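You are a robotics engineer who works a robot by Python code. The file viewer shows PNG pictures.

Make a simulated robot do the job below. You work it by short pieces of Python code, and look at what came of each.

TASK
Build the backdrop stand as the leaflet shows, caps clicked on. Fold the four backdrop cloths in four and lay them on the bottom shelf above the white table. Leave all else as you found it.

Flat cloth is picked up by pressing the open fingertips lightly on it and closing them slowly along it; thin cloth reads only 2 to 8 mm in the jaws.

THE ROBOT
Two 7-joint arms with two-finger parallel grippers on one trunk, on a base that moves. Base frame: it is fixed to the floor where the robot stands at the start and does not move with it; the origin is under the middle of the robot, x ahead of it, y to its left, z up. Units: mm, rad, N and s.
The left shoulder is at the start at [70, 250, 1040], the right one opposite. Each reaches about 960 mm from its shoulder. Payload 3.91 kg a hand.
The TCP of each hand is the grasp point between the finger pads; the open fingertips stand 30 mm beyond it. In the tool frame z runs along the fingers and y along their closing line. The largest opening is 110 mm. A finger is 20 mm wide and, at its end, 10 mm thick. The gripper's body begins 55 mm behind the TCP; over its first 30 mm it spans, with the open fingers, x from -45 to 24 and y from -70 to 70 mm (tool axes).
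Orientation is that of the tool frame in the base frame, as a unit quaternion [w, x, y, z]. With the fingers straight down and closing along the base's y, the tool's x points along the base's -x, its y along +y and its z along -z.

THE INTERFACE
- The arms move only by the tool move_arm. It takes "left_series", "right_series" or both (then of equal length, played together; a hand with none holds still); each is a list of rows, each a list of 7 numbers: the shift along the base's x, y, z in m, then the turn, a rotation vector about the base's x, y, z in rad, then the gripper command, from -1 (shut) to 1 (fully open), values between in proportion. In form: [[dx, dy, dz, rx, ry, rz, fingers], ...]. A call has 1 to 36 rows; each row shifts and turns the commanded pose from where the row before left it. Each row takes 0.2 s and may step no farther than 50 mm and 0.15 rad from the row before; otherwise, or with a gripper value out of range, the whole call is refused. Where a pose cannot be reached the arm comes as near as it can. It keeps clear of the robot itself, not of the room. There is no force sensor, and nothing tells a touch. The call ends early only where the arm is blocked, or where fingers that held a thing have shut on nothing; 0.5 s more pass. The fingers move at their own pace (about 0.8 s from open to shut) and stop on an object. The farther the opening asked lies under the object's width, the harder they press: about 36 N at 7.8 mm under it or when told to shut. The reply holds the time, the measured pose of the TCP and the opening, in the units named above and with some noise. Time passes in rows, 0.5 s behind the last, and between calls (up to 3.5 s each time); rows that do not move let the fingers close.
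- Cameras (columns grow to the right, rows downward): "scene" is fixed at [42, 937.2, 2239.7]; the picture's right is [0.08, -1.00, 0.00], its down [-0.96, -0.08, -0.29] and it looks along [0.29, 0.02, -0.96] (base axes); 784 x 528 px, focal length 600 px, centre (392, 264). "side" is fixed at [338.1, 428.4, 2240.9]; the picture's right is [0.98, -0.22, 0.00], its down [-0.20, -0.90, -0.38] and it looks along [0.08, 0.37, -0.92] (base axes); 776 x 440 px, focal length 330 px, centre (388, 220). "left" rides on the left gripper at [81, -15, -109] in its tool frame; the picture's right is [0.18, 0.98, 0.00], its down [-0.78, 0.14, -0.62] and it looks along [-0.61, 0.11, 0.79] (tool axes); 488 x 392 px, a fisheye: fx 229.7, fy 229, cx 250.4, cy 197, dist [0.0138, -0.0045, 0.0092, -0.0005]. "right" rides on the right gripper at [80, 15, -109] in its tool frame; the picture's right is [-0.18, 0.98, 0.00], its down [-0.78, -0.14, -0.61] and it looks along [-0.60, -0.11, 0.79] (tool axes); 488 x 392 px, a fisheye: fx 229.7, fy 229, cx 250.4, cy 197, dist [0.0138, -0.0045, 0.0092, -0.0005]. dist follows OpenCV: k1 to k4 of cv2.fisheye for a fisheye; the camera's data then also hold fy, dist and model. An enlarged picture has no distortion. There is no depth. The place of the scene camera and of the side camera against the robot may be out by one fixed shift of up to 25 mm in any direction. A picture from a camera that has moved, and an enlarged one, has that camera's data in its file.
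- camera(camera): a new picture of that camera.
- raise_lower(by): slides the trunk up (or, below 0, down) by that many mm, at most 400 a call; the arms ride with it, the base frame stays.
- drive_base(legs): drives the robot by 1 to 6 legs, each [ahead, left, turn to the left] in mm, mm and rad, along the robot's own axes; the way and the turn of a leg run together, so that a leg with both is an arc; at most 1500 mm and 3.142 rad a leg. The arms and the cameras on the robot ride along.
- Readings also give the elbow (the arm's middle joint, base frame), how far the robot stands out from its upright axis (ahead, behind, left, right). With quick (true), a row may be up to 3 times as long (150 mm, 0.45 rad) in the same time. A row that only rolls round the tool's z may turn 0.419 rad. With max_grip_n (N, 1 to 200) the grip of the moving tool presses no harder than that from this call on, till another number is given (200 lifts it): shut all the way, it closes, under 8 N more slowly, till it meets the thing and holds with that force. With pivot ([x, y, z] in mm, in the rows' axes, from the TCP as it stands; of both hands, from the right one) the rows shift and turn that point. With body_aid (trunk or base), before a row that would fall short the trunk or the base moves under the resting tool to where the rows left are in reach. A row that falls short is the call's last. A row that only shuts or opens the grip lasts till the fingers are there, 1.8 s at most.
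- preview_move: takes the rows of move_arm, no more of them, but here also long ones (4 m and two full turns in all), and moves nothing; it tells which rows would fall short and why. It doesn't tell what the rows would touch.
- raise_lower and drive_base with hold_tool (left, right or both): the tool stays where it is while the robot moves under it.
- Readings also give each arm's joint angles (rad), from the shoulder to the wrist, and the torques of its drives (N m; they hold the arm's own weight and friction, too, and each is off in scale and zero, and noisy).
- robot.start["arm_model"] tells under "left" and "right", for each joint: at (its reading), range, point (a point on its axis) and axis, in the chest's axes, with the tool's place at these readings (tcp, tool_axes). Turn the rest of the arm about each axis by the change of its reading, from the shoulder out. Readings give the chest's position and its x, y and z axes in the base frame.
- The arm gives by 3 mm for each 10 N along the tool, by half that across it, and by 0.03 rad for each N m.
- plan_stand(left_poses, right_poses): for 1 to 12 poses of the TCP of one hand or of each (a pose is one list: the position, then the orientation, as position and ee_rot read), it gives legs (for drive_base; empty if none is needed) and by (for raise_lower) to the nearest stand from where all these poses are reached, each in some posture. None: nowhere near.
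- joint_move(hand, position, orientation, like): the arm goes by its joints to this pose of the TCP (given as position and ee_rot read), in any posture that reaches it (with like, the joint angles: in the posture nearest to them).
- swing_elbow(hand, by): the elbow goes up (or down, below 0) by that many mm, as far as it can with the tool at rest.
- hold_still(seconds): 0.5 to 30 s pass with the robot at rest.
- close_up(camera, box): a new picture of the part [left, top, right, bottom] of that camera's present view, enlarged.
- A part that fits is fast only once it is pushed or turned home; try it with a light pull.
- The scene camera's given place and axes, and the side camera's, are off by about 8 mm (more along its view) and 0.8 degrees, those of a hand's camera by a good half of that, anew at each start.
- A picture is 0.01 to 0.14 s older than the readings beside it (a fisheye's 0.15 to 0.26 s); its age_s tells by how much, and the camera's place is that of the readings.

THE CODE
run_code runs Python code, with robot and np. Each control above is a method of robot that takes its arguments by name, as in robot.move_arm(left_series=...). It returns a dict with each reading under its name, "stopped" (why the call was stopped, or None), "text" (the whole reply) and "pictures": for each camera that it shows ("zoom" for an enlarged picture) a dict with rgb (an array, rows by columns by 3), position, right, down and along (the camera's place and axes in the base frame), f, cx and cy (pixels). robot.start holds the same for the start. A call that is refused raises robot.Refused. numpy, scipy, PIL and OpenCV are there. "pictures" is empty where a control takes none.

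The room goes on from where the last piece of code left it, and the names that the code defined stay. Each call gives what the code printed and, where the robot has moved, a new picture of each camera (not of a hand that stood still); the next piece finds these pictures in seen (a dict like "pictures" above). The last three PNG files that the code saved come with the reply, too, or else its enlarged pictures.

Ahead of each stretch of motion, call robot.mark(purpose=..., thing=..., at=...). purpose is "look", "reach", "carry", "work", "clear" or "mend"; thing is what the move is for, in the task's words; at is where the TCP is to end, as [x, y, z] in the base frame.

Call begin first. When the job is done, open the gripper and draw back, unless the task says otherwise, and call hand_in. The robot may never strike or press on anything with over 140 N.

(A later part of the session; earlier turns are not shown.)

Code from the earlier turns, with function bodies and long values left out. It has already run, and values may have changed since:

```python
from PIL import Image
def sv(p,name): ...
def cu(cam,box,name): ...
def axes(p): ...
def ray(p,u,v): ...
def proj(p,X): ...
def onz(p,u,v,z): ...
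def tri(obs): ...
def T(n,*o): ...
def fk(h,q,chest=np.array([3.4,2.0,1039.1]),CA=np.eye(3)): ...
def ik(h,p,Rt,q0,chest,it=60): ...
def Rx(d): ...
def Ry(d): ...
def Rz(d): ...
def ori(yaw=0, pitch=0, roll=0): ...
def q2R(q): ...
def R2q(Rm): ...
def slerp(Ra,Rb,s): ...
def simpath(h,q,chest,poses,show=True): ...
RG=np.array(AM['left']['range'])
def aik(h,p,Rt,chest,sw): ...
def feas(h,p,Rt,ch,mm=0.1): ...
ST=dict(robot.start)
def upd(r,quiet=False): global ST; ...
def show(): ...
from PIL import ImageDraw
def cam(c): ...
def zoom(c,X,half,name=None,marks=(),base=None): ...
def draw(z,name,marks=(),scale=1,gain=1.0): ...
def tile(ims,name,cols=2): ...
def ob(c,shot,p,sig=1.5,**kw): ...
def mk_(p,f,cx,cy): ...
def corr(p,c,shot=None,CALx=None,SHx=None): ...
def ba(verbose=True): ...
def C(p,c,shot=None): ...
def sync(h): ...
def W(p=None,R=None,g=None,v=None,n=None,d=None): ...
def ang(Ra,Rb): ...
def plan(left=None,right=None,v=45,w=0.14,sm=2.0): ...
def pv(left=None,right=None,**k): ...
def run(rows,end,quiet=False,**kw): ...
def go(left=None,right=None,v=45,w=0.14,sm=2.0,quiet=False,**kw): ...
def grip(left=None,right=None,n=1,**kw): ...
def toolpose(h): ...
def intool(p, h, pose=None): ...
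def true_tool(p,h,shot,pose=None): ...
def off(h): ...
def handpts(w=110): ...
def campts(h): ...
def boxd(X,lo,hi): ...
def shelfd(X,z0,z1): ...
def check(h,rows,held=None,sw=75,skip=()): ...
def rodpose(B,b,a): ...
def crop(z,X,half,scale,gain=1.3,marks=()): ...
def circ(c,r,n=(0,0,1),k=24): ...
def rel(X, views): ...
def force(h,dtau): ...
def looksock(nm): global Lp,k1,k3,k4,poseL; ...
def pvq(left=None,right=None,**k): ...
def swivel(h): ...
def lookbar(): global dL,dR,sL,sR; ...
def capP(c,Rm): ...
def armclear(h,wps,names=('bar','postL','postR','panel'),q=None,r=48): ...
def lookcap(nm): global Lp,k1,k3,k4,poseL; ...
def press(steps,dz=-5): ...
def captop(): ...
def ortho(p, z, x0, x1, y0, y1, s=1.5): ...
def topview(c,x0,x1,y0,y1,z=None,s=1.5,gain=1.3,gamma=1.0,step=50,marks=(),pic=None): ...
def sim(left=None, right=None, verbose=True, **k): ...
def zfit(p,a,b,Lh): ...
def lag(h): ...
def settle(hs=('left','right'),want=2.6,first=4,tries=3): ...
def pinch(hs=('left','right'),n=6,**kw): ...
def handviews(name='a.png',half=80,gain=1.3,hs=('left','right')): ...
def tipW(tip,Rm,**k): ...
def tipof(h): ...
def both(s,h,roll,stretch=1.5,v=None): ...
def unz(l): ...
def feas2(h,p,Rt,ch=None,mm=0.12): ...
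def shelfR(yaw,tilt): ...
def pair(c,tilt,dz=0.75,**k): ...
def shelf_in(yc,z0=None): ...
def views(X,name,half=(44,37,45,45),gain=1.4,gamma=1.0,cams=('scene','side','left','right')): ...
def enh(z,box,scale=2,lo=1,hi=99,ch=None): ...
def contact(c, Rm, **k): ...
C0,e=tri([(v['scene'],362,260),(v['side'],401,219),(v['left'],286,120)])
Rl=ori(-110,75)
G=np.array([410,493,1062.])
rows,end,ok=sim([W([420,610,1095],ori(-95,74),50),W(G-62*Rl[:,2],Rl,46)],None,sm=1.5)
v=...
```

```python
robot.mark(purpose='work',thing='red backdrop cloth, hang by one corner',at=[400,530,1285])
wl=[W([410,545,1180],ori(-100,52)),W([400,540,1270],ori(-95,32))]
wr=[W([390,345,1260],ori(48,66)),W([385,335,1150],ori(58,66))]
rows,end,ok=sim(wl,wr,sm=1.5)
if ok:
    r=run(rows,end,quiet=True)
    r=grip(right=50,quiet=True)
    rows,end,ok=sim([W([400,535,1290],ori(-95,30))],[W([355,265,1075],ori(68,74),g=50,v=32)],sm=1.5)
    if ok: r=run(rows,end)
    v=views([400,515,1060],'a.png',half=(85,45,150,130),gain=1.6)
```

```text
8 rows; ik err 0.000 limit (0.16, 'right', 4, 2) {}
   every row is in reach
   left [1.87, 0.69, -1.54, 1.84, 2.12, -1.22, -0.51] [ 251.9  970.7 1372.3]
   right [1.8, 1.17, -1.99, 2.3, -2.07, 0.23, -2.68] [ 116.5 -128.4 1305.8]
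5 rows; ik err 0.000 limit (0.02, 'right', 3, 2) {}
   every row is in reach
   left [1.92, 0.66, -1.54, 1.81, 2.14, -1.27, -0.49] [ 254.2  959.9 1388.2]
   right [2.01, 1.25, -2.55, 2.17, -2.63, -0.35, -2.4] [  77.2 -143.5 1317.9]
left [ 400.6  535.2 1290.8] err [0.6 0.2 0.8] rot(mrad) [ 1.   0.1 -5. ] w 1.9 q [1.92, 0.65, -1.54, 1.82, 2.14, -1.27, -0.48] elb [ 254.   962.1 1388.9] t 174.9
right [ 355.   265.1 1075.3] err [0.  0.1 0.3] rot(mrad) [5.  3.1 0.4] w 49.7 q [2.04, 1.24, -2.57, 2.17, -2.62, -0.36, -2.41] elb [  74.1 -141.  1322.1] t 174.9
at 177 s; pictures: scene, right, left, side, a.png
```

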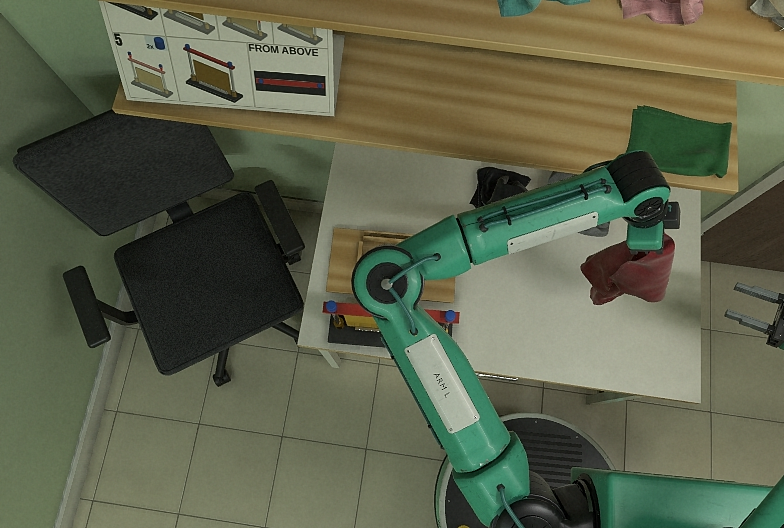

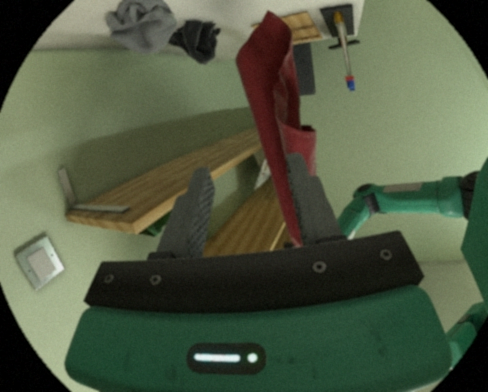

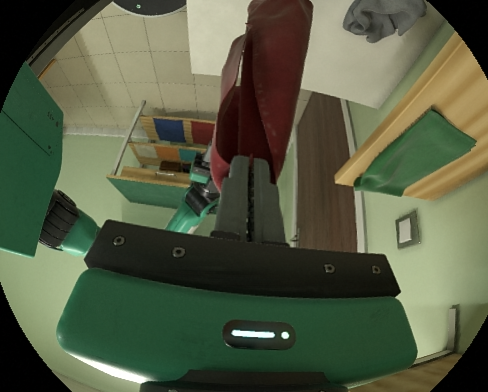

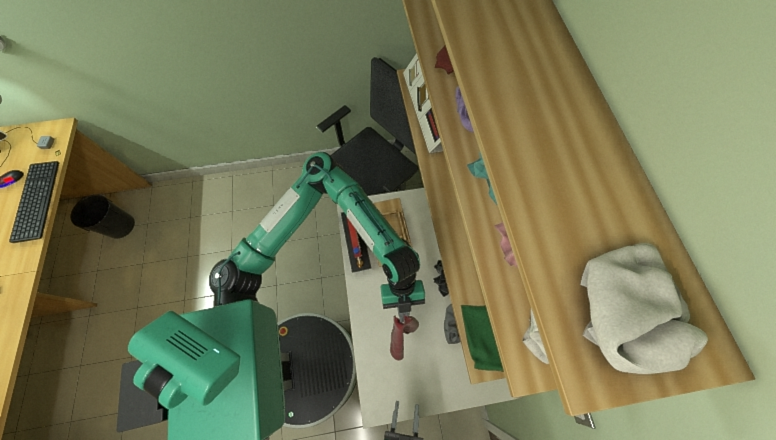

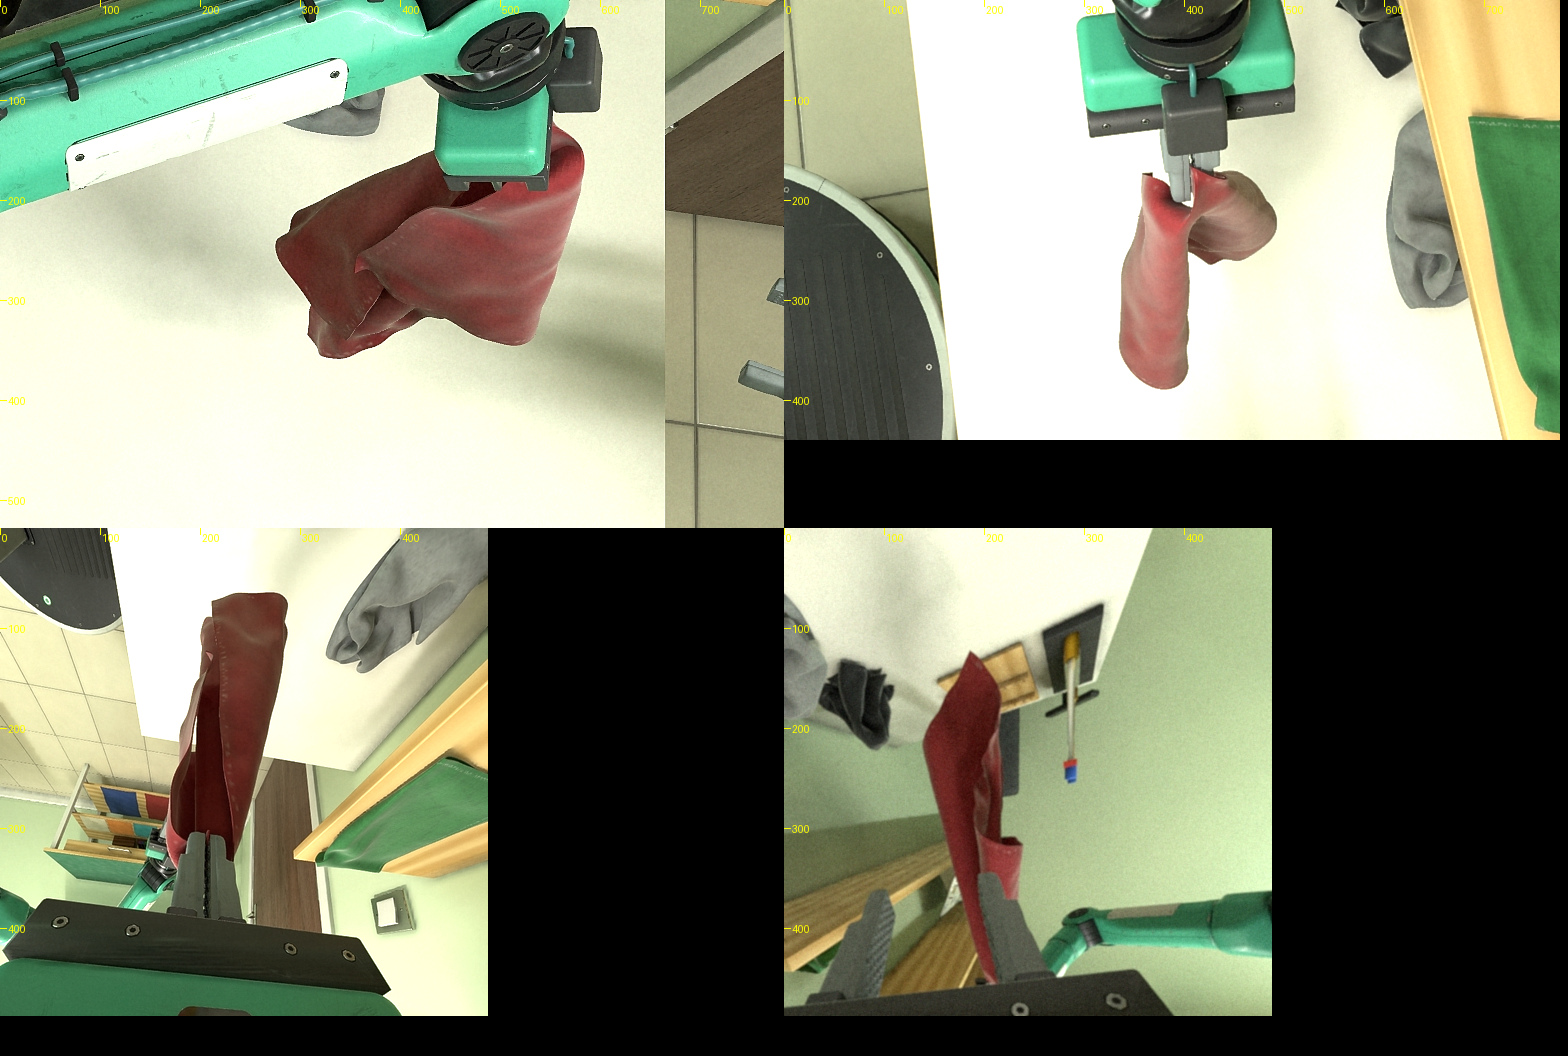

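```python
import inspect
show()
v=views([400,505,1050],name='v.png',half=(85,45,150,130))
```

```text
left [ 400.6  535.2 1290.8] w 1.9 q [1.92, 0.65, -1.54, 1.82, 2.14, -1.27, -0.48] elb [ 254.   962.1 1388.9]
right [ 355.   265.1 1075.3] w 49.7 q [2.04, 1.24, -2.57, 2.17, -2.62, -0.36, -2.41] elb [  74.1 -141.  1322.1]
t 174.9 base [-123.8, 482.6, -0.003] chest [-122.0, 483.7, 1274.4]
at 182 s; pictures: v.png
```

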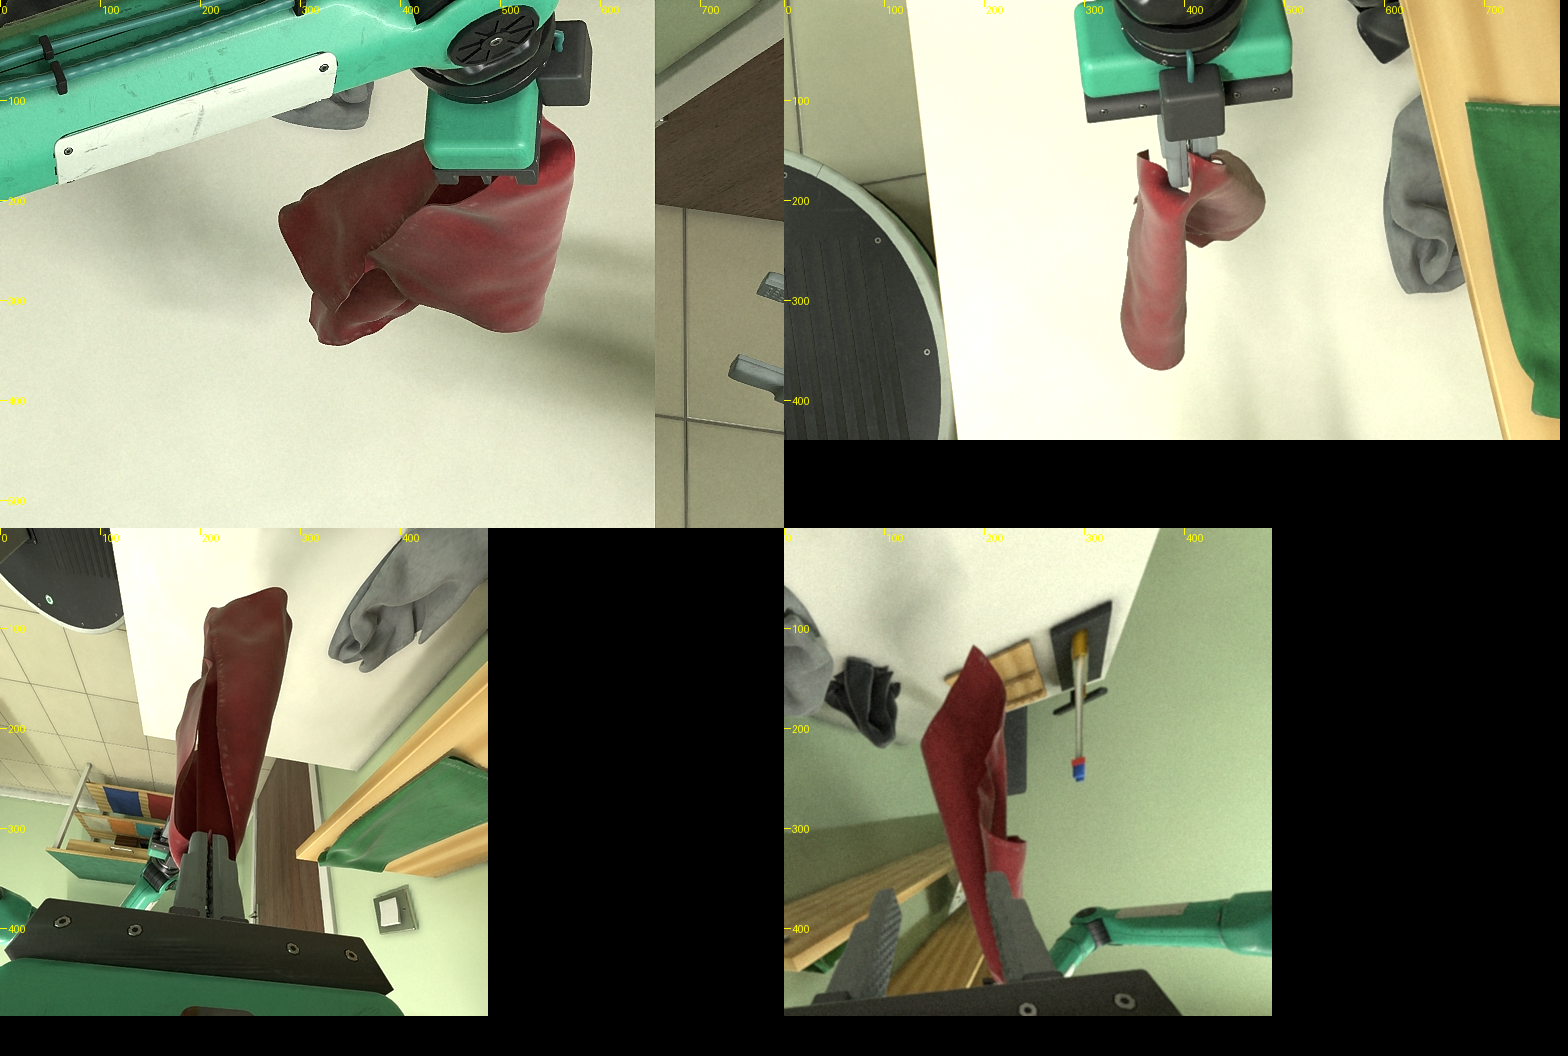

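```python
print({k:(list(v[k].keys()) if isinstance(v[k],dict) else type(v[k])) for k in v} if isinstance(v,dict) else type(v))
zs=zoom('scene',[385,500,1000],45,name='s.png')
zd=zoom('side',[385,500,1050],35,name='d.png')
zr=zoom('right',[385,500,1020],110,name='r.png')
```

```text
{'scene': ['position', 'right', 'down', 'along', 'f', 'cx', 'cy', 'age_s', 'rgb'], 'side': ['position', 'right', 'down', 'along', 'f', 'cx', 'cy', 'age_s', 'rgb'], 'left': ['position', 'right', 'down', 'along', 'f', 'cx', 'cy', 'age_s', 'rgb'], 'right': ['position', 'right', 'down', 'along', 'f', 'cx', 'cy', 'age_s', 'rgb']}
at 182 s; pictures: s.png, d.png, r.png
```

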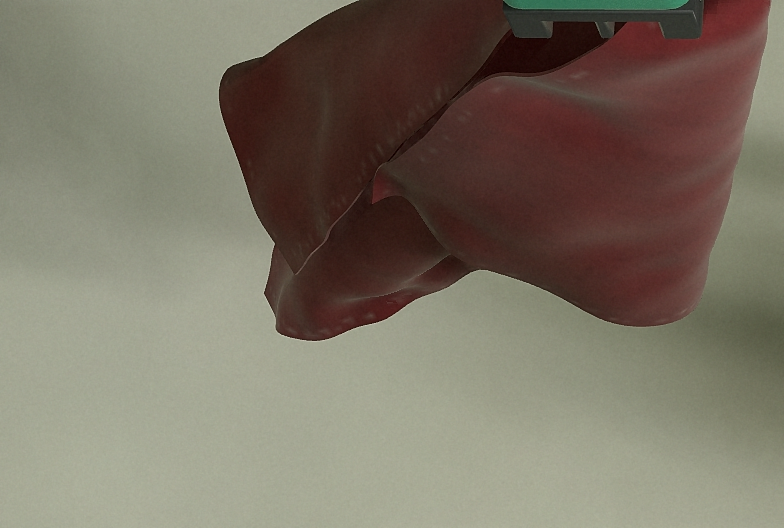

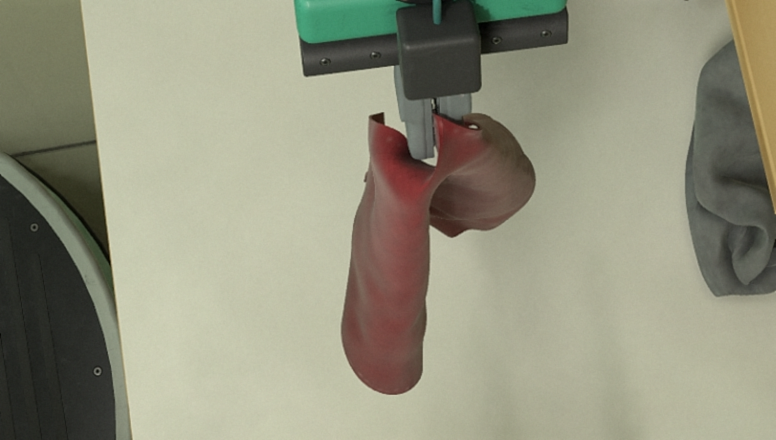

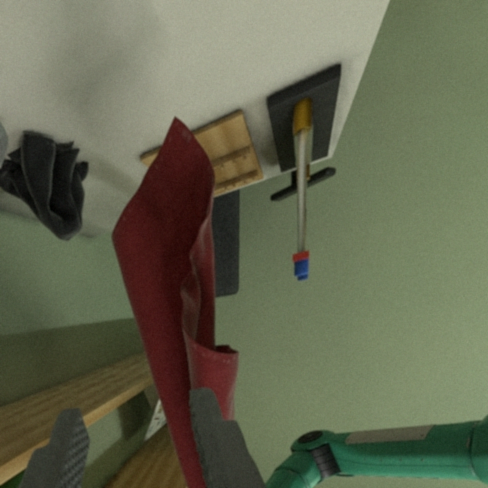

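```python
zs=C(zs,'scene'); zd=C(zd,'side'); zr=C(zr,'right')
zl=C(zoom('left',[400,515,1000],90),'left')
pts={'A':(374,203),'B':(296,275),'C':(264,293)}
cols={'A':(255,255,0),'B':(0,255,255),'C':(255,0,255)}
ims=[]
for z in (zd,zl,zr):
    im=Image.fromarray(np.clip(np.asarray(z['rgb'])*1.6,0,255).astype(np.uint8)); sc=1.5 if z is not zd else 1
    im=im.resize((int(im.width*sc),int(im.height*sc)),Image.BICUBIC); d=ImageDraw.Draw(im)
    for k,(u,v_) in pts.items():
        for zz in range(800,1150,25):
            X=onz(zs,u,v_,zz); a,b=proj(z,X)*sc
            d.ellipse([a-1.5,b-1.5,a+1.5,b+1.5],fill=cols[k])
            if zz%50==0: d.text((a+3,b-4),str(zz),fill=cols[k])
    ims.append(im)
ims[0].save('d.png'); ims[1].save('l.png'); ims[2].save('r.png')
```

```text
at 182 s; pictures: d.png, l.png, r.png
```

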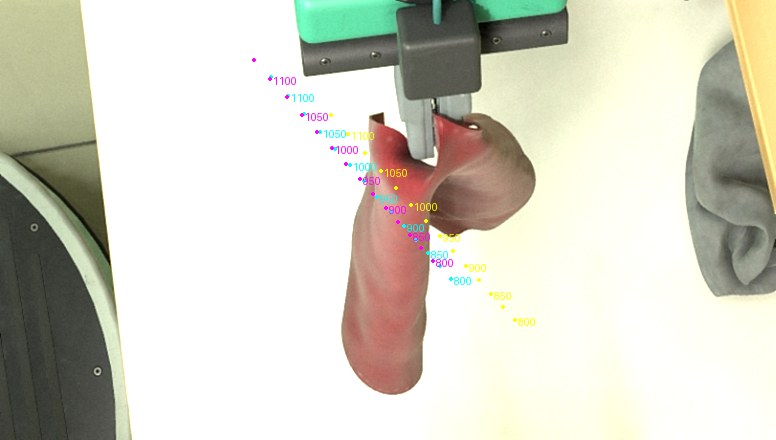

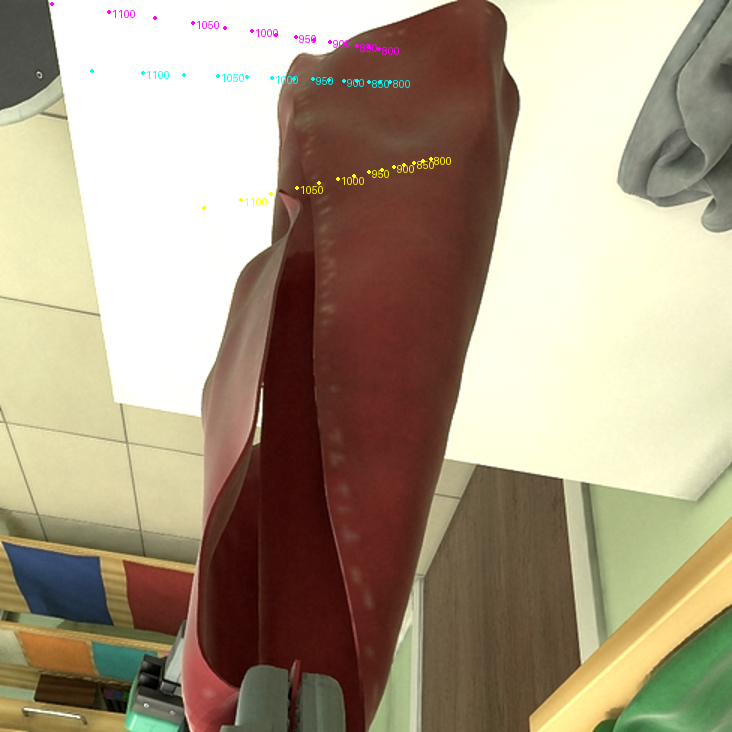

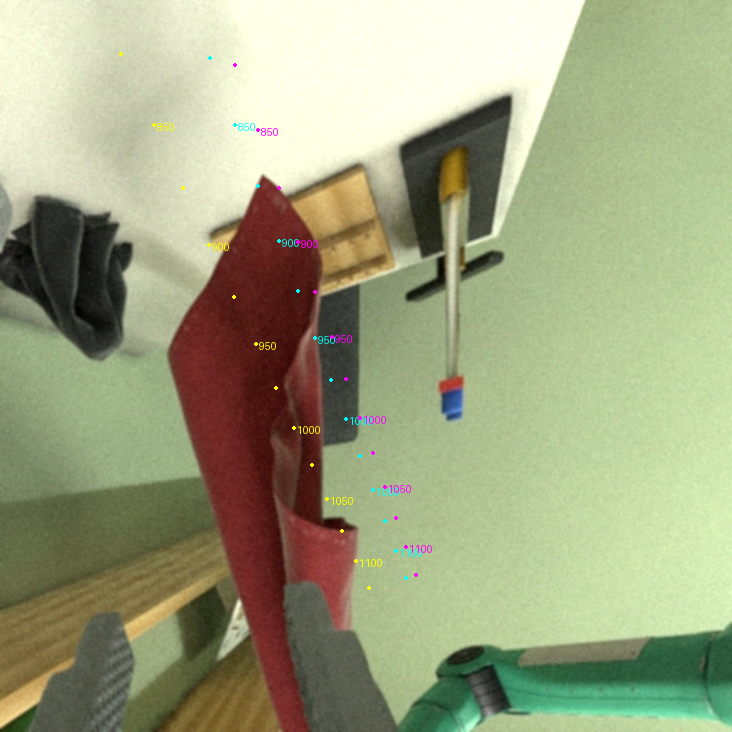

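```python
A,res=tri([(zs,374,203),(zl,280/1.5,191/1.5),(zd,365,178),(zr,340/1.5,518/1.5)]); print('A',A,res)
B,res=tri([(zs,296,275),(zl,297/1.5,85/1.5)]); print('B',B,res)
Cc,res=tri([(zs,264,293),(zr,263/1.5,177/1.5)]); print('C',Cc,res)
print('tipL',tipof('left'),RG)
ch=ST['chest position']
for nm,h,p,R_ in [('R down -4','right',[480,500,800],ori(-4)),('R down -93','right',[400,400,800],ori(-93,0,-16)),('R 20,75','right',[340,480,1080],ori(20,75)),('R 45,75','right',[340,480,1080],ori(45,75)),('R 70,45','right',[400,350,1150],ori(70,45)),('R 85,45 table','right',[500,350,830],ori(85,45)),('R 85,45 table near','right',[260,350,830],ori(85,45)),('R 45,45 table','right',[500,350,830],ori(45,45)),('L 5,30','left',[400,535,1290],ori(5,30)),('L 30,30','left',[400,535,1290],ori(30,30))]:
    print(nm,feas2(h,p,R_))
    for sw in (30,60,90):
        print('   ',sw,[(np.round(q,2).tolist(),round(m,2)) for q,E,m in aik(h,np.array(p,float),R_,ch,sw) if m>-0.1])
print(swivel('left'),swivel('right'))
```

```text
A [ 374.2  531.7 1063. ] [3.9, 2.7, 5.7, 2.0]
B [374.  530.2 971. ] [0.9, 0.9]
C [396.1 509.3 867.5] [2.9, 2.9]
tipL [ 398.7  520.1 1264. ] [[-1.2  3. ]
 [-0.4  2.6]
 [-2.6  2.6]
 [ 0.   2.5]
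 [-2.9  2.9]
 [-2.   2. ]
 [-3.   3. ]]
R down -4 {'+': [(30, 130)], '-': [(0, 130)]}
    30 [([0.67, -0.01, -0.83, 1.18, 0.47, -1.67, 0.83], np.float64(0.34)), ([0.67, -0.01, -0.83, 1.18, -2.67, 1.67, -2.31], np.float64(0.19))]
    60 [([0.92, 0.12, -1.28, 1.18, 0.9, -1.48, 1.06], np.float64(0.52)), ([0.92, 0.12, -1.28, 1.18, -2.24, 1.48, -2.08], np.float64(0.52))]
    90 [([1.2, 0.14, -1.77, 1.18, 1.3, -1.21, 1.2], np.float64(0.54)), ([1.2, 0.14, -1.77, 1.18, -1.84, 1.21, -1.95], np.float64(0.54))]
R down -93 {'+': [(40, 130)], '-': [(40, 130)]}
    30 [([0.53, 0.17, -0.71, 1.43, 0.66, -1.94, 2.34], np.float64(0.07)), ([0.53, 0.17, -0.71, 1.43, -2.49, 1.94, -0.8], np.float64(0.07))]
    60 [([0.8, 0.36, -1.19, 1.43, 1.1, -1.67, 2.57], np.float64(0.34)), ([0.8, 0.36, -1.19, 1.43, -2.04, 1.67, -0.57], np.float64(0.34))]
    90 [([1.15, 0.4, -1.73, 1.43, 1.48, -1.33, 2.67], np.float64(0.33)), ([1.15, 0.4, -1.73, 1.43, -1.66, 1.33, -0.47], np.float64(0.68))]
R 20,75 {'-': [(0, 135)]}
    30 [([0.35, 0.31, -0.99, 2.38, -0.4, -1.31, 0.76], np.float64(0.13)), ([0.35, 0.31, -0.99, 2.38, 2.75, 1.31, -2.38], np.float64(0.12))]
    60 [([0.82, 0.48, -1.42, 2.38, -0.32, -1.49, 1.23], np.float64(0.13)), ([0.82, 0.48, -1.42, 2.38, 2.82, 1.49, -1.91], np.float64(0.04))]
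    90 [([1.35, 0.44, -1.89, 2.38, -0.18, -1.61, 1.72], np.float64(0.13))]
R 45,75 {'-': [(0, 125)]}
    30 [([0.26, 0.39, -0.71, 2.38, 0.26, -0.96, 0.27], np.float64(0.14)), ([0.26, 0.39, -0.71, 2.38, -2.88, 0.96, -2.87], np.float64(-0.02))]
    60 [([0.69, 0.67, -1.18, 2.38, 0.03, -0.88, 0.9], np.float64(0.14))]
    90 [([1.3, 0.71, -1.81, 2.38, -0.22, -0.93, 1.54], np.float64(0.14)), ([1.3, 0.71, -1.81, 2.38, 2.92, 0.93, -1.6], np.float64(-0.06))]
R 70,45 {'+': [(20, 25), (110, 120)], '-': [(20, 120)]}
    30 [([0.65, 0.45, -0.29, 2.13, 1.25, -1.74, -0.25], np.float64(0.27)), ([0.65, 0.45, -0.29, 2.13, -1.89, 1.74, 2.89], np.float64(0.11))]
    60 [([0.92, 0.83, -0.74, 2.13, 1.47, -1.27, -0.15], np.float64(0.38)), ([0.92, 0.83, -0.74, 2.13, -1.67, 1.27, 2.99], np.float64(0.01))]
    90 [([1.59, 1.02, -1.57, 2.13, 1.7, -0.8, -0.16], np.float64(0.38)), ([1.59, 1.02, -1.57, 2.13, -1.44, 0.8, 2.98], np.float64(0.02))]
R 85,45 table {'+': [(0, 130)], '-': [(0, 115)]}
    30 [([0.47, 0.32, -0.41, 1.35, 1.18, -1.38, -1.21], np.float64(0.63)), ([0.47, 0.32, -0.41, 1.35, -1.96, 1.38, 1.93], np.float64(0.63))]
    60 [([0.68, 0.57, -0.92, 1.35, 1.56, -1.05, -1.14], np.float64(0.96)), ([0.68, 0.57, -0.92, 1.35, -1.58, 1.05, 2.0], np.float64(0.96))]
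    90 [([1.04, 0.67, -1.55, 1.35, 2.02, -0.72, -1.23], np.float64(0.84)), ([1.04, 0.67, -1.55, 1.35, -1.12, 0.72, 1.91], np.float64(1.01))]
R 85,45 table near {'+': [(0, 110)], '-': [(0, 120)]}
    30 [([-0.15, 0.42, -0.26, 2.05, 1.05, -1.38, -1.06], np.float64(0.46)), ([-0.15, 0.42, -0.26, 2.05, -2.09, 1.38, 2.08], np.float64(0.46))]
    60 [([0.1, 0.8, -0.71, 2.05, 1.21, -0.96, -0.85], np.float64(0.46)), ([0.1, 0.8, -0.71, 2.05, -1.93, 0.96, 2.29], np.float64(0.46))]
    90 [([0.72, 1.0, -1.5, 2.05, 1.3, -0.52, -0.64], np.float64(0.46)), ([0.72, 1.0, -1.5, 2.05, -1.84, 0.52, 2.5], np.float64(0.46))]
R 45,45 table {'+': [(0, 40), (80, 105)], '-': [(0, 130)]}
    30 [([0.29, 0.35, -0.44, 1.64, 0.72, -1.01, -0.4], np.float64(0.75)), ([0.29, 0.35, -0.44, 1.64, -2.42, 1.01, 2.74], np.float64(0.26))]
    60 [([0.55, 0.63, -0.94, 1.64, 0.82, -0.73, -0.03], np.float64(0.88))]
    90 [([1.0, 0.74, -1.61, 1.64, 0.74, -0.45, 0.48], np.float64(0.88)), ([1.0, 0.74, -1.61, 1.64, -2.4, 0.45, -2.67], np.float64(0.34))]
L 5,30 {'+': [(85, 160)], '-': [(85, 160)]}
    30 []
    60 []
    90 [([1.83, 0.45, -1.35, 1.99, 1.4, -1.8, 1.58], np.float64(0.2)), ([1.83, 0.45, -1.35, 1.99, -1.75, 1.8, -1.56], np.float64(0.2))]
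L 30,30 {'+': [(100, 165)], '-': [(100, 165)]}
    30 []
    60 []
    90 [([1.82, 0.35, -1.35, 1.9, 1.41, -2.02, 1.98], np.float64(-0.02)), ([1.82, 0.35, -1.35, 1.9, -1.73, 2.02, -1.16], np.float64(-0.02))]
(np.float64(4.3872704865142955), 94) (np.float64(7.556470320199305), 116)
at 182 s; pictures: none, as the robot has not moved
```

```python
rows,end,ok=sim(left=[tipW([420,540,1192],ori(5,30))],sm=2,w=0.12)
tgt=np.array([325,465,1022.]); Rt=ori(25,75)
for sw in (45,60,75,90):
    print(sw,[(np.round(q,2).tolist(),np.round(E),round(m,2)) for q,E,m in aik('right',tgt,Rt,ch,sw) if m>-0.1])
```

```text
17 rows; ik err 0.000 limit (0.02, 'right', 3, 0) {}
   every row is in reach
   left [2.2, 0.43, -1.94, 2.06, 1.51, -1.28, 1.7] [ 249.4  880.  1489.1]
45 [([0.43, 0.55, -1.19, 2.35, -0.45, -1.15, 1.03], array([ 97.,  40., 958.]), np.float64(0.16)), ([0.43, 0.55, -1.19, 2.35, 2.69, 1.15, -2.11], array([ 97.,  40., 958.]), np.float64(0.16))]
60 [([0.7, 0.6, -1.46, 2.35, -0.45, -1.26, 1.27], array([ 165.,   21., 1015.]), np.float64(0.16)), ([0.7, 0.6, -1.46, 2.35, 2.69, 1.26, -1.87], array([ 165.,   21., 1015.]), np.float64(0.16))]
75 [([0.98, 0.6, -1.74, 2.35, -0.43, -1.37, 1.51], array([ 227.,   23., 1081.]), np.float64(0.16)), ([0.98, 0.6, -1.74, 2.35, 2.71, 1.37, -1.63], array([ 227.,   23., 1081.]), np.float64(0.15))]
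90 [([1.24, 0.53, -2.0, 2.35, -0.38, -1.47, 1.74], array([ 278.,   46., 1152.]), np.float64(0.16)), ([1.24, 0.53, -2.0, 2.35, 2.76, 1.47, -1.4], array([ 278.,   46., 1152.]), np.float64(0.11))]
at 182 s; pictures: scene, side
```

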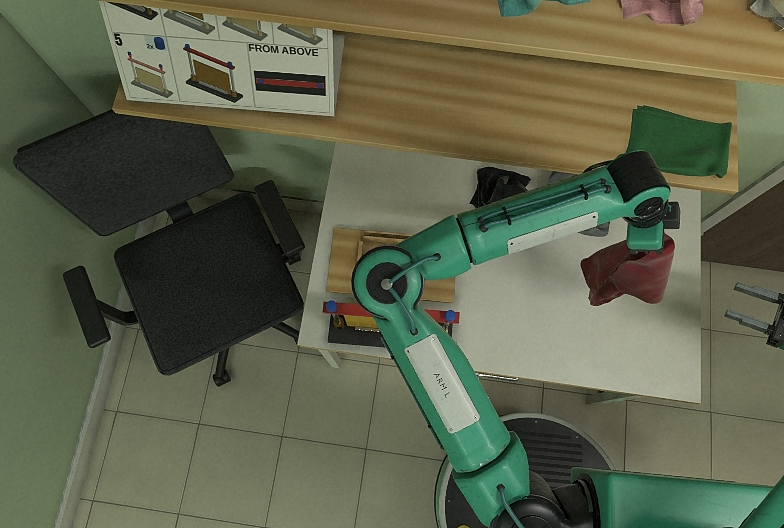

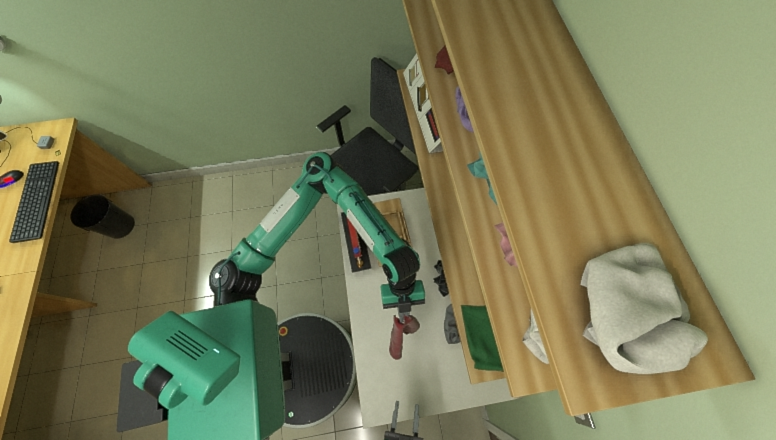

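```python
def jpath(h,q1,q0=None,N=12,g=50):
    q0=np.array(ST[h+'_joint angles'] if q0 is None else q0); q1=np.array(q1)
    for s in np.linspace(0,1,N+1):
        q=q0+(q1-q0)*s; t,Rt,pts,_=fk(h,q,np.array(ST['chest position']))
        hp=np.r_[handpts(g),campts(h)]@Rt.T+t
        print('%.2f'%s,'tcp',np.round(t),'z',np.round(Rt[:,2],2),'box',np.round(hp.min(0)),np.round(hp.max(0)),'elb',np.round(pts[3]))
jpath('right',[0.85,0.6,-1.6,2.35,-0.44,-1.32,1.39])
```

```text
0.00 tcp [ 354.  264. 1078.] z [ 0.4  0.9 -0.3] box [230.  50. 998.] [ 404.  306. 1184.] elb [  76. -144. 1321.]
0.08 tcp [ 343.  298. 1091.] z [ 0.3  0.9 -0.2] box [ 214.   79. 1008.] [ 406.  338. 1183.] elb [ 100. -135. 1317.]
0.17 tcp [ 336.  329. 1104.] z [ 0.3  1.  -0.1] box [ 187.  108. 1035.] [ 393.  365. 1194.] elb [ 123. -126. 1308.]
0.25 tcp [ 332.  356. 1118.] z [0.3 1.  0.1] box [ 184.  135. 1039.] [ 364.  388. 1186.] elb [ 145. -115. 1294.]
0.33 tcp [ 331.  378. 1130.] z [0.3 0.9 0.2] box [ 188.  160. 1027.] [ 381.  418. 1195.] elb [ 165. -103. 1277.]
0.42 tcp [ 335.  397. 1139.] z [0.4 0.9 0.3] box [ 208.  184. 1032.] [ 391.  440. 1221.] elb [ 182.  -90. 1256.]
0.50 tcp [ 340.  412. 1142.] z [0.5 0.8 0.3] box [ 196.  207. 1024.] [ 386.  456. 1214.] elb [ 197.  -76. 1232.]
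0.58 tcp [ 347.  424. 1138.] z [0.6 0.7 0.3] box [ 183.  231. 1017.] [ 393.  463. 1196.] elb [ 208.  -62. 1205.]
0.67 tcp [ 353.  434. 1128.] z [0.7 0.7 0.3] box [ 170.  252. 1012.] [ 395.  463. 1180.] elb [ 216.  -46. 1176.]
0.75 tcp [ 356.  443. 1110.] z [0.8 0.6 0.2] box [ 158.  270. 1012.] [ 388.  473. 1169.] elb [ 219.  -30. 1145.]
0.83 tcp [ 354.  451. 1086.] z [0.8 0.5 0.1] box [145. 298. 978.] [ 391.  490. 1163.] elb [ 218.  -13. 1113.]
0.92 tcp [ 345.  459. 1057.] z [ 0.9  0.5 -0.1] box [131. 318. 948.] [ 388.  508. 1137.] elb [ 212.    5. 1081.]
1.00 tcp [ 328.  468. 1027.] z [ 0.9  0.4 -0.2] box [116. 335. 943.] [ 371.  514. 1128.] elb [ 202.   23. 1049.]
at 182 s; pictures: none, as the robot has not moved
```

```python
robot.mark(purpose='work',thing='red backdrop cloth',at=[405,539,1218])
rows,end=plan(left=[tipW([420,540,1192],ori(5,30))],sm=2,w=0.13)
run(rows,end)
v=views([420,530,1000],name='v.png',half=(60,40,100,130))
```

```text
left [ 406.2  539.6 1218.4] err [1.1 0.9 0.4] rot(mrad) [ 1.8  3.1 -1.8] w 1.9 q [2.19, 0.43, -1.92, 2.06, 1.51, -1.3, 1.7] elb [ 249.8  885.  1484.9] t 185.4
at 187 s; pictures: scene, left, side, v.png
```

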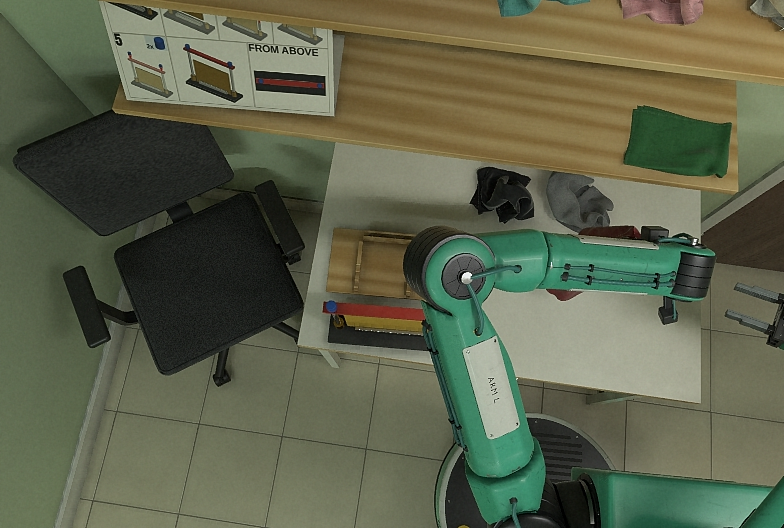

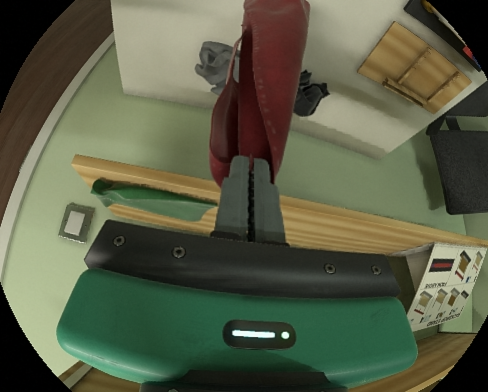

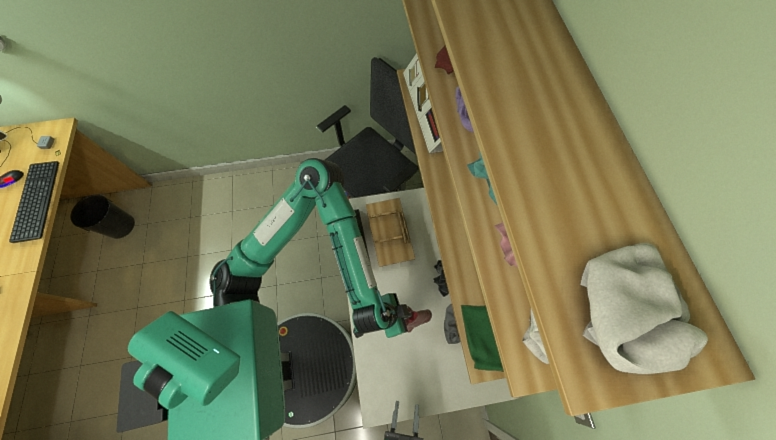

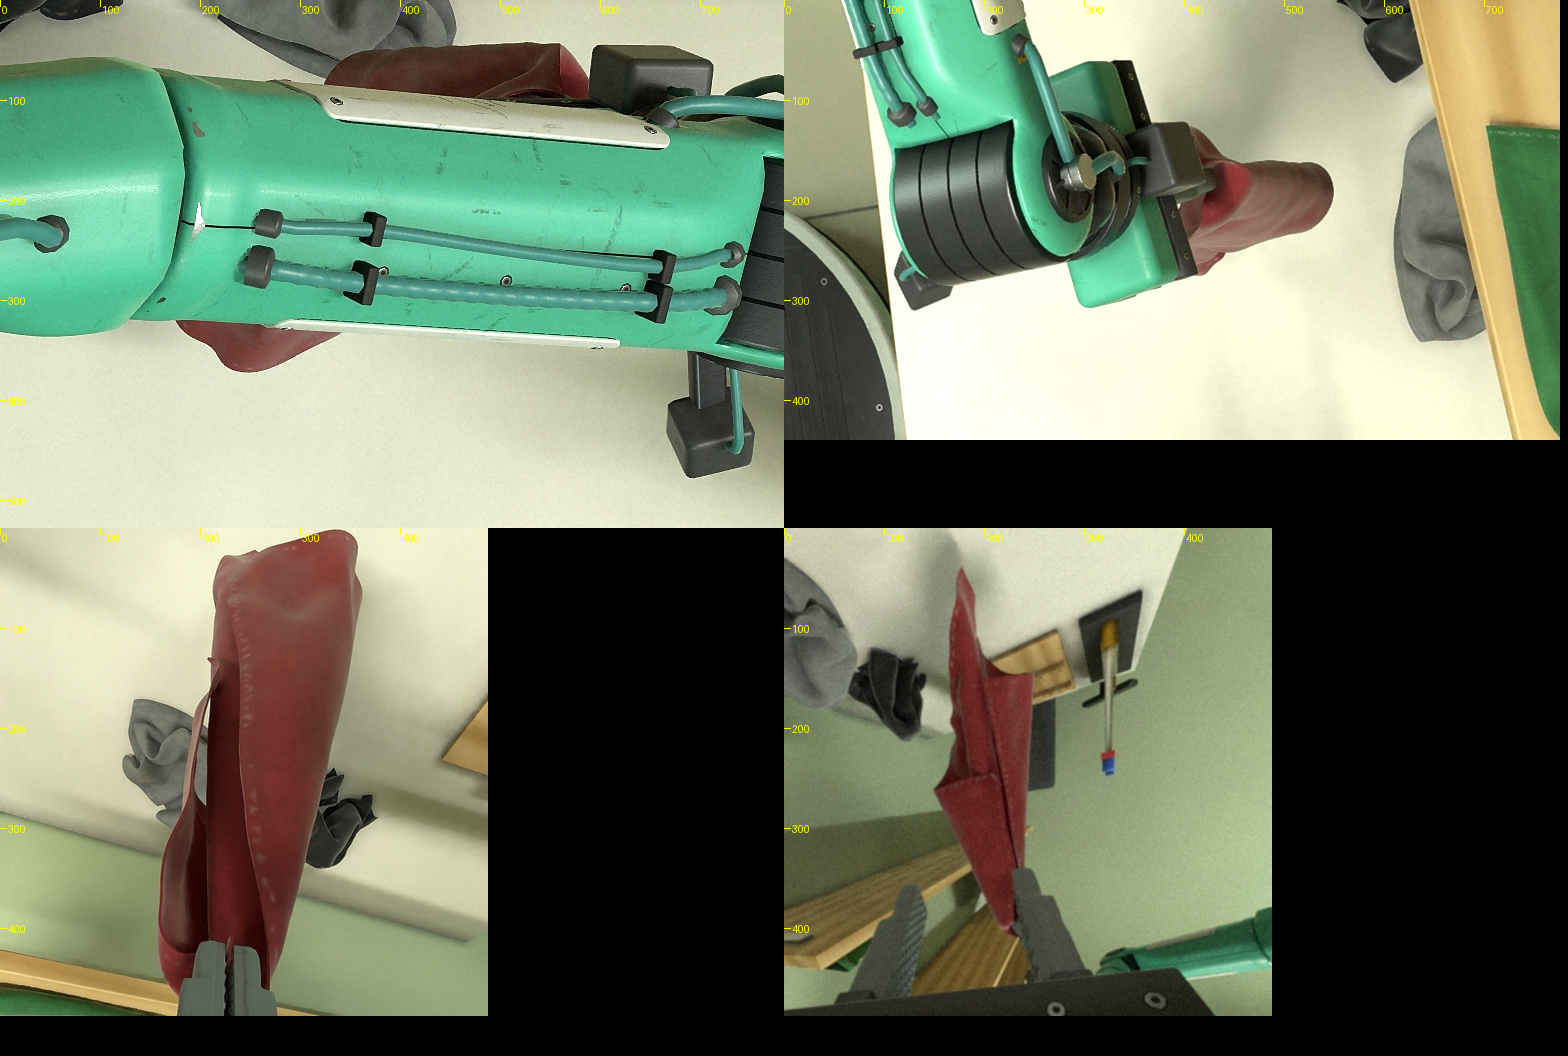

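```python
A,res=tri([(v['left'],207,130),(v['right'],212,247)]); print(A,res)
zl=C(zoom('left',A,45),'left'); zr=C(zoom('right',A+[20,0,0],50),'right')
tile([enh(zl,[0,0,488,488],1.5),enh(zr,[0,0,488,488],1.5)],'a.png')
print(proj(zl,A),proj(zr,A))
```

```text
[419.9 508.6 989. ] [1.5, 1.5]
[248.5 188.3] [297.8 271.4]
at 189 s; pictures: a.png
```

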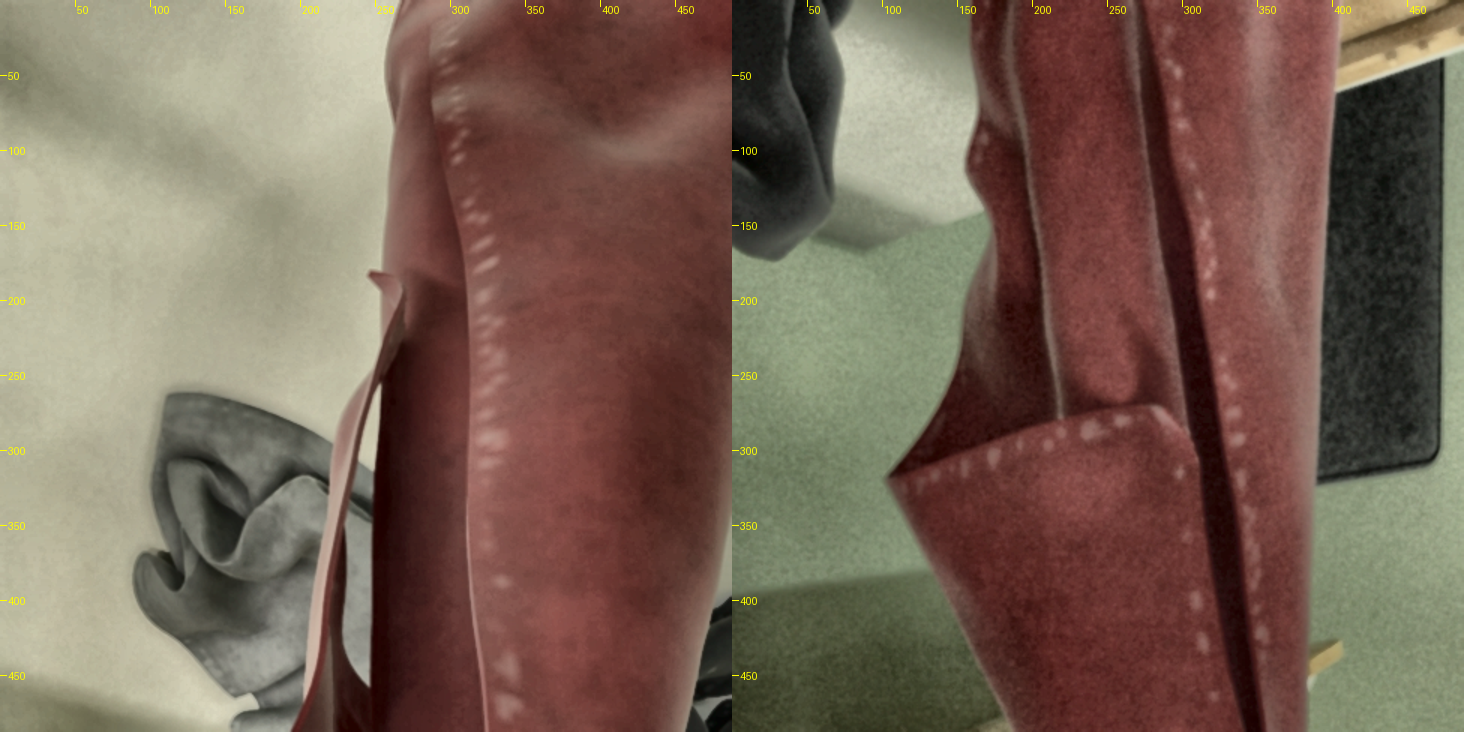

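```python
def curve3(pa,ca,pb,cb,n=200):
    cb=np.array(cb,float); s=np.r_[0,np.cumsum(np.linalg.norm(np.diff(cb,axis=0),axis=1))]; t=np.linspace(0,s[-1],n)
    cb=np.c_[np.interp(t,s,cb[:,0]),np.interp(t,s,cb[:,1])]; out=[]
    for a in ca:
        b=min(((tri([(pa,*a),(pb,*q)]),i) for i,q in enumerate(cb)),key=lambda r:sum(r[0][1]))
        print(a,np.round(b[0][0],1),b[0][1],b[1]); out.append(b[0][0])
    return np.array(out)
print(zl['position'],zr['position'])
print('hem A'); hA=curve3(zl,[(247,181),(266,190),(265,215),(250,265),(238,320),(228,380),(222,440),(215,485)],zr,[(285,270),(310,305),(318,380),(328,440),(338,488),(375,750)])
print('hem B'); hB=curve3(zl,[(290,60),(300,130),(311,200),(313,260),(312,350),(322,470)],zr,[(262,-150),(285,0),(305,150),(322,280),(340,400),(356,488),(385,750)])
print('inner flank'); hI=curve3(zl,[(258,60),(258,130),(255,200),(254,260),(250,350),(248,440)],zr,[(240,-150),(255,0),(272,150),(290,290),(315,488),(350,750)])
print('bottom hem'); 
for u,v_ in [(285,270),(250,272),(200,285),(150,303),(104,318)]:
    o,d=ray(zr,u,v_); print((u,v_),[np.round(o+d*(y-o[1])/d[1]) for y in (505,515)], [np.round(proj(zl,o+d*(y-o[1])/d[1])) for y in (505,515,525)])
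```

```text
[ 282.1  515.1 1270.7] [ 298.2  155.1 1025. ]
hem A
(247, 181) [ 414.9  507.6 1000. ] [1.9, 1.9] 16
(266, 190) [ 415.9  513.5 1000.2] [2.4, 2.4] 17
(265, 215) [422.3 515.1 995.1] [0.0, 0.0] 10
(250, 265) [ 418.2  513.3 1029.4] [0.1, 0.1] 47
(238, 320) [ 416.6  512.8 1057.3] [0.1, 0.1] 75
(228, 380) [ 414.7  513.1 1084.7] [0.1, 0.1] 101
(222, 440) [ 414.4  514.2 1107. ] [0.1, 0.1] 121
(215, 485) [ 414.   514.4 1123.1] [0.0, 0.0] 135
hem B
(290, 60) [414.1 514.5 919. ] [0.1, 0.1] 46
(300, 130) [415.2 521.6 957.1] [0.0, 0.0] 73
(311, 200) [416.7 528.5 990.4] [0.0, 0.0] 94
(313, 260) [ 416.5  531.5 1020.3] [0.1, 0.1] 111
(312, 350) [ 414.3  534.  1064.3] [0.1, 0.1] 134
(322, 470) [ 415.   540.4 1107.2] [0.0, 0.0] 154
inner flank
(258, 60) [421.7 503.3 907.1] [0.0, 0.0] 37
(258, 130) [423.8 507.9 946.2] [0.1, 0.1] 66
(255, 200) [425.1 511.2 982.9] [0.2, 0.2] 90
(254, 260) [ 425.8  514.2 1012.8] [0.1, 0.1] 108
(250, 350) [ 426.8  517.5 1053. ] [0.2, 0.2] 130
(248, 440) [ 428.2  521.1 1087.4] [0.0, 0.0] 147
bottom hem
(285, 270) [array([424., 505., 988.]), array([427., 515., 987.])] [array([236., 197.]), array([264., 218.]), array([291., 238.])]
(250, 272) [array([439., 505., 985.]), array([443., 515., 984.])] [array([229., 244.]), array([256., 264.]), array([282., 283.])]
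(200, 285) [array([461., 505., 986.]), array([466., 515., 984.])] [array([220., 313.]), array([244., 331.]), array([268., 349.])]
(150, 303) [array([486., 505., 988.]), array([492., 515., 987.])] [array([210., 380.]), array([233., 397.]), array([255., 414.])]
(104, 318) [array([510., 505., 989.]), array([516., 515., 988.])] [array([202., 435.]), array([223., 452.]), array([244., 468.])]
at 189 s; pictures: none, as the robot has not moved
```

```python
ch=np.array(ST['chest position'])
Rt=ori(5,85); tipT=np.array([429,505,1010.]); pre=tipT-(30+50)*Rt[:,2]
print(pre)
for sw in (45,60,75,90):
    print(sw,[(np.round(q,2).tolist(),np.round(E),round(m,2)) for q,E,m in aik('right',pre,Rt,ch,sw) if m>-0.1 and q[5]<0])
q1=[q for q,E,m in aik('right',pre,Rt,ch,60) if q[5]<0 and m>0][0]
jpath('right',q1)
for p,R_ in [([420,380,1160],ori(88,10)),([250,380,1160],ori(88,10)),([450,380,950],ori(88,10)),([260,380,800],ori(88,10)),([450,500,800],ori(176,0)),([420,400,1000],ori(130,0)),([640,500,1290],Ry(-70)@ori(87)),([760,500,1290],Ry(-70)@ori(87))]:
    print(p,feas2('right',p,R_),[(np.round(q,2).tolist()) for q,E,m in aik('right',np.array(p,float),R_,ch,70) if m>-0.1 and q[5]<0])
```

```text
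[ 349.6  498.1 1017. ]
45 [([0.57, 0.33, -1.41, 2.13, -0.83, -1.52, 1.3], array([154., 120., 951.]), np.float64(0.38))]
60 [([0.8, 0.34, -1.63, 2.13, -0.71, -1.69, 1.47], array([ 219.,  117., 1005.]), np.float64(0.32))]
75 [([1.03, 0.3, -1.85, 2.13, -0.56, -1.83, 1.66], array([ 274.,  130., 1069.]), np.float64(0.18))]
90 [([1.24, 0.22, -2.04, 2.13, -0.38, -1.94, 1.88], array([ 315.,  161., 1137.]), np.float64(0.07))]
0.00 tcp [ 354.  264. 1078.] z [ 0.4  0.9 -0.3] box [231.  50. 998.] [ 404.  305. 1184.] elb [  76. -144. 1321.]
0.08 tcp [ 345.  300. 1089.] z [ 0.3  0.9 -0.2] box [ 220.   81. 1005.] [ 410.  340. 1180.] elb [ 107. -132. 1318.]
0.17 tcp [ 338.  334. 1102.] z [ 0.2  1.  -0. ] box [ 196.  114. 1032.] [ 400.  370. 1189.] elb [ 138. -118. 1310.]
0.25 tcp [ 334.  366. 1115.] z [0.2 1.  0.1] box [ 193.  145. 1030.] [ 375.  400. 1182.] elb [ 167. -102. 1295.]
0.33 tcp [ 334.  393. 1128.] z [0.2 0.9 0.3] box [ 199.  174. 1018.] [ 387.  434. 1185.] elb [ 193.  -83. 1275.]
0.42 tcp [ 338.  417. 1138.] z [0.3 0.9 0.4] box [ 220.  204. 1009.] [ 402.  460. 1202.] elb [ 215.  -63. 1249.]
0.50 tcp [ 345.  436. 1143.] z [0.4 0.8 0.5] box [219. 236. 995.] [ 399.  478. 1195.] elb [ 233.  -41. 1219.]
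0.58 tcp [ 355.  451. 1141.] z [0.5 0.7 0.5] box [204. 267. 983.] [ 401.  486. 1177.] elb [ 246.  -18. 1186.]
0.67 tcp [ 364.  462. 1131.] z [0.6 0.6 0.5] box [188. 290. 975.] [ 409.  485. 1176.] elb [ 253.    7. 1151.]
0.75 tcp [ 371.  472. 1113.] z [0.8 0.4 0.5] box [172. 315. 969.] [ 410.  510. 1158.] elb [ 254.   33. 1114.]
0.83 tcp [ 372.  481. 1086.] z [0.9 0.3 0.3] box [158. 357. 947.] [ 404.  542. 1147.] elb [ 249.   60. 1077.]
0.92 tcp [ 366.  489. 1054.] z [1.  0.2 0.1] box [145. 395. 918.] [ 401.  560. 1115.] elb [ 237.   88. 1040.]
1.00 tcp [ 350.  499. 1018.] z [ 1.   0.1 -0.1] box [131. 418. 916.] [ 384.  564. 1086.] elb [ 220.  117. 1006.]
[420, 380, 1160] {'+': [(65, 135)], '-': [(65, 135)]} [[1.37, 0.58, -1.12, 1.86, 1.55, -1.78, -0.29]]
[250, 380, 1160] {'+': [(140, 140)], '-': [(65, 140)]} [[1.32, 0.64, -1.06, 2.35, 1.66, -1.79, 0.14]]
[450, 380, 950] {'+': [(40, 130)], '-': [(40, 130)]} [[1.06, 0.56, -1.23, 1.71, 1.23, -1.52, -0.48]]
[260, 380, 800] {'+': [(20, 65), (115, 120)], '-': [(0, 120)]} [[0.71, 0.68, -1.43, 2.03, 0.83, -1.32, -0.21]]
[450, 500, 800] {'+': [(30, 130)], '-': [(0, 130)]} [[0.99, 0.18, -1.46, 1.29, 1.02, -1.41, -1.95]]
[420, 400, 1000] {'+': [(60, 135)], '-': [(60, 135)]} [[1.15, 0.48, -1.26, 1.8, 1.23, -1.75, -1.04]]
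[640, 500, 1290] {'+': [(130, 150)], '-': [(15, 150)]} [[1.45, 0.19, -1.19, 1.51, 0.28, -1.42, -0.38]]
[760, 500, 1290] {'+': [(80, 95)], '-': [(15, 145)]} [[1.52, 0.05, -1.2, 1.0, 0.33, -1.08, -0.49]]
at 189 s; pictures: none, as the robot has not moved
```

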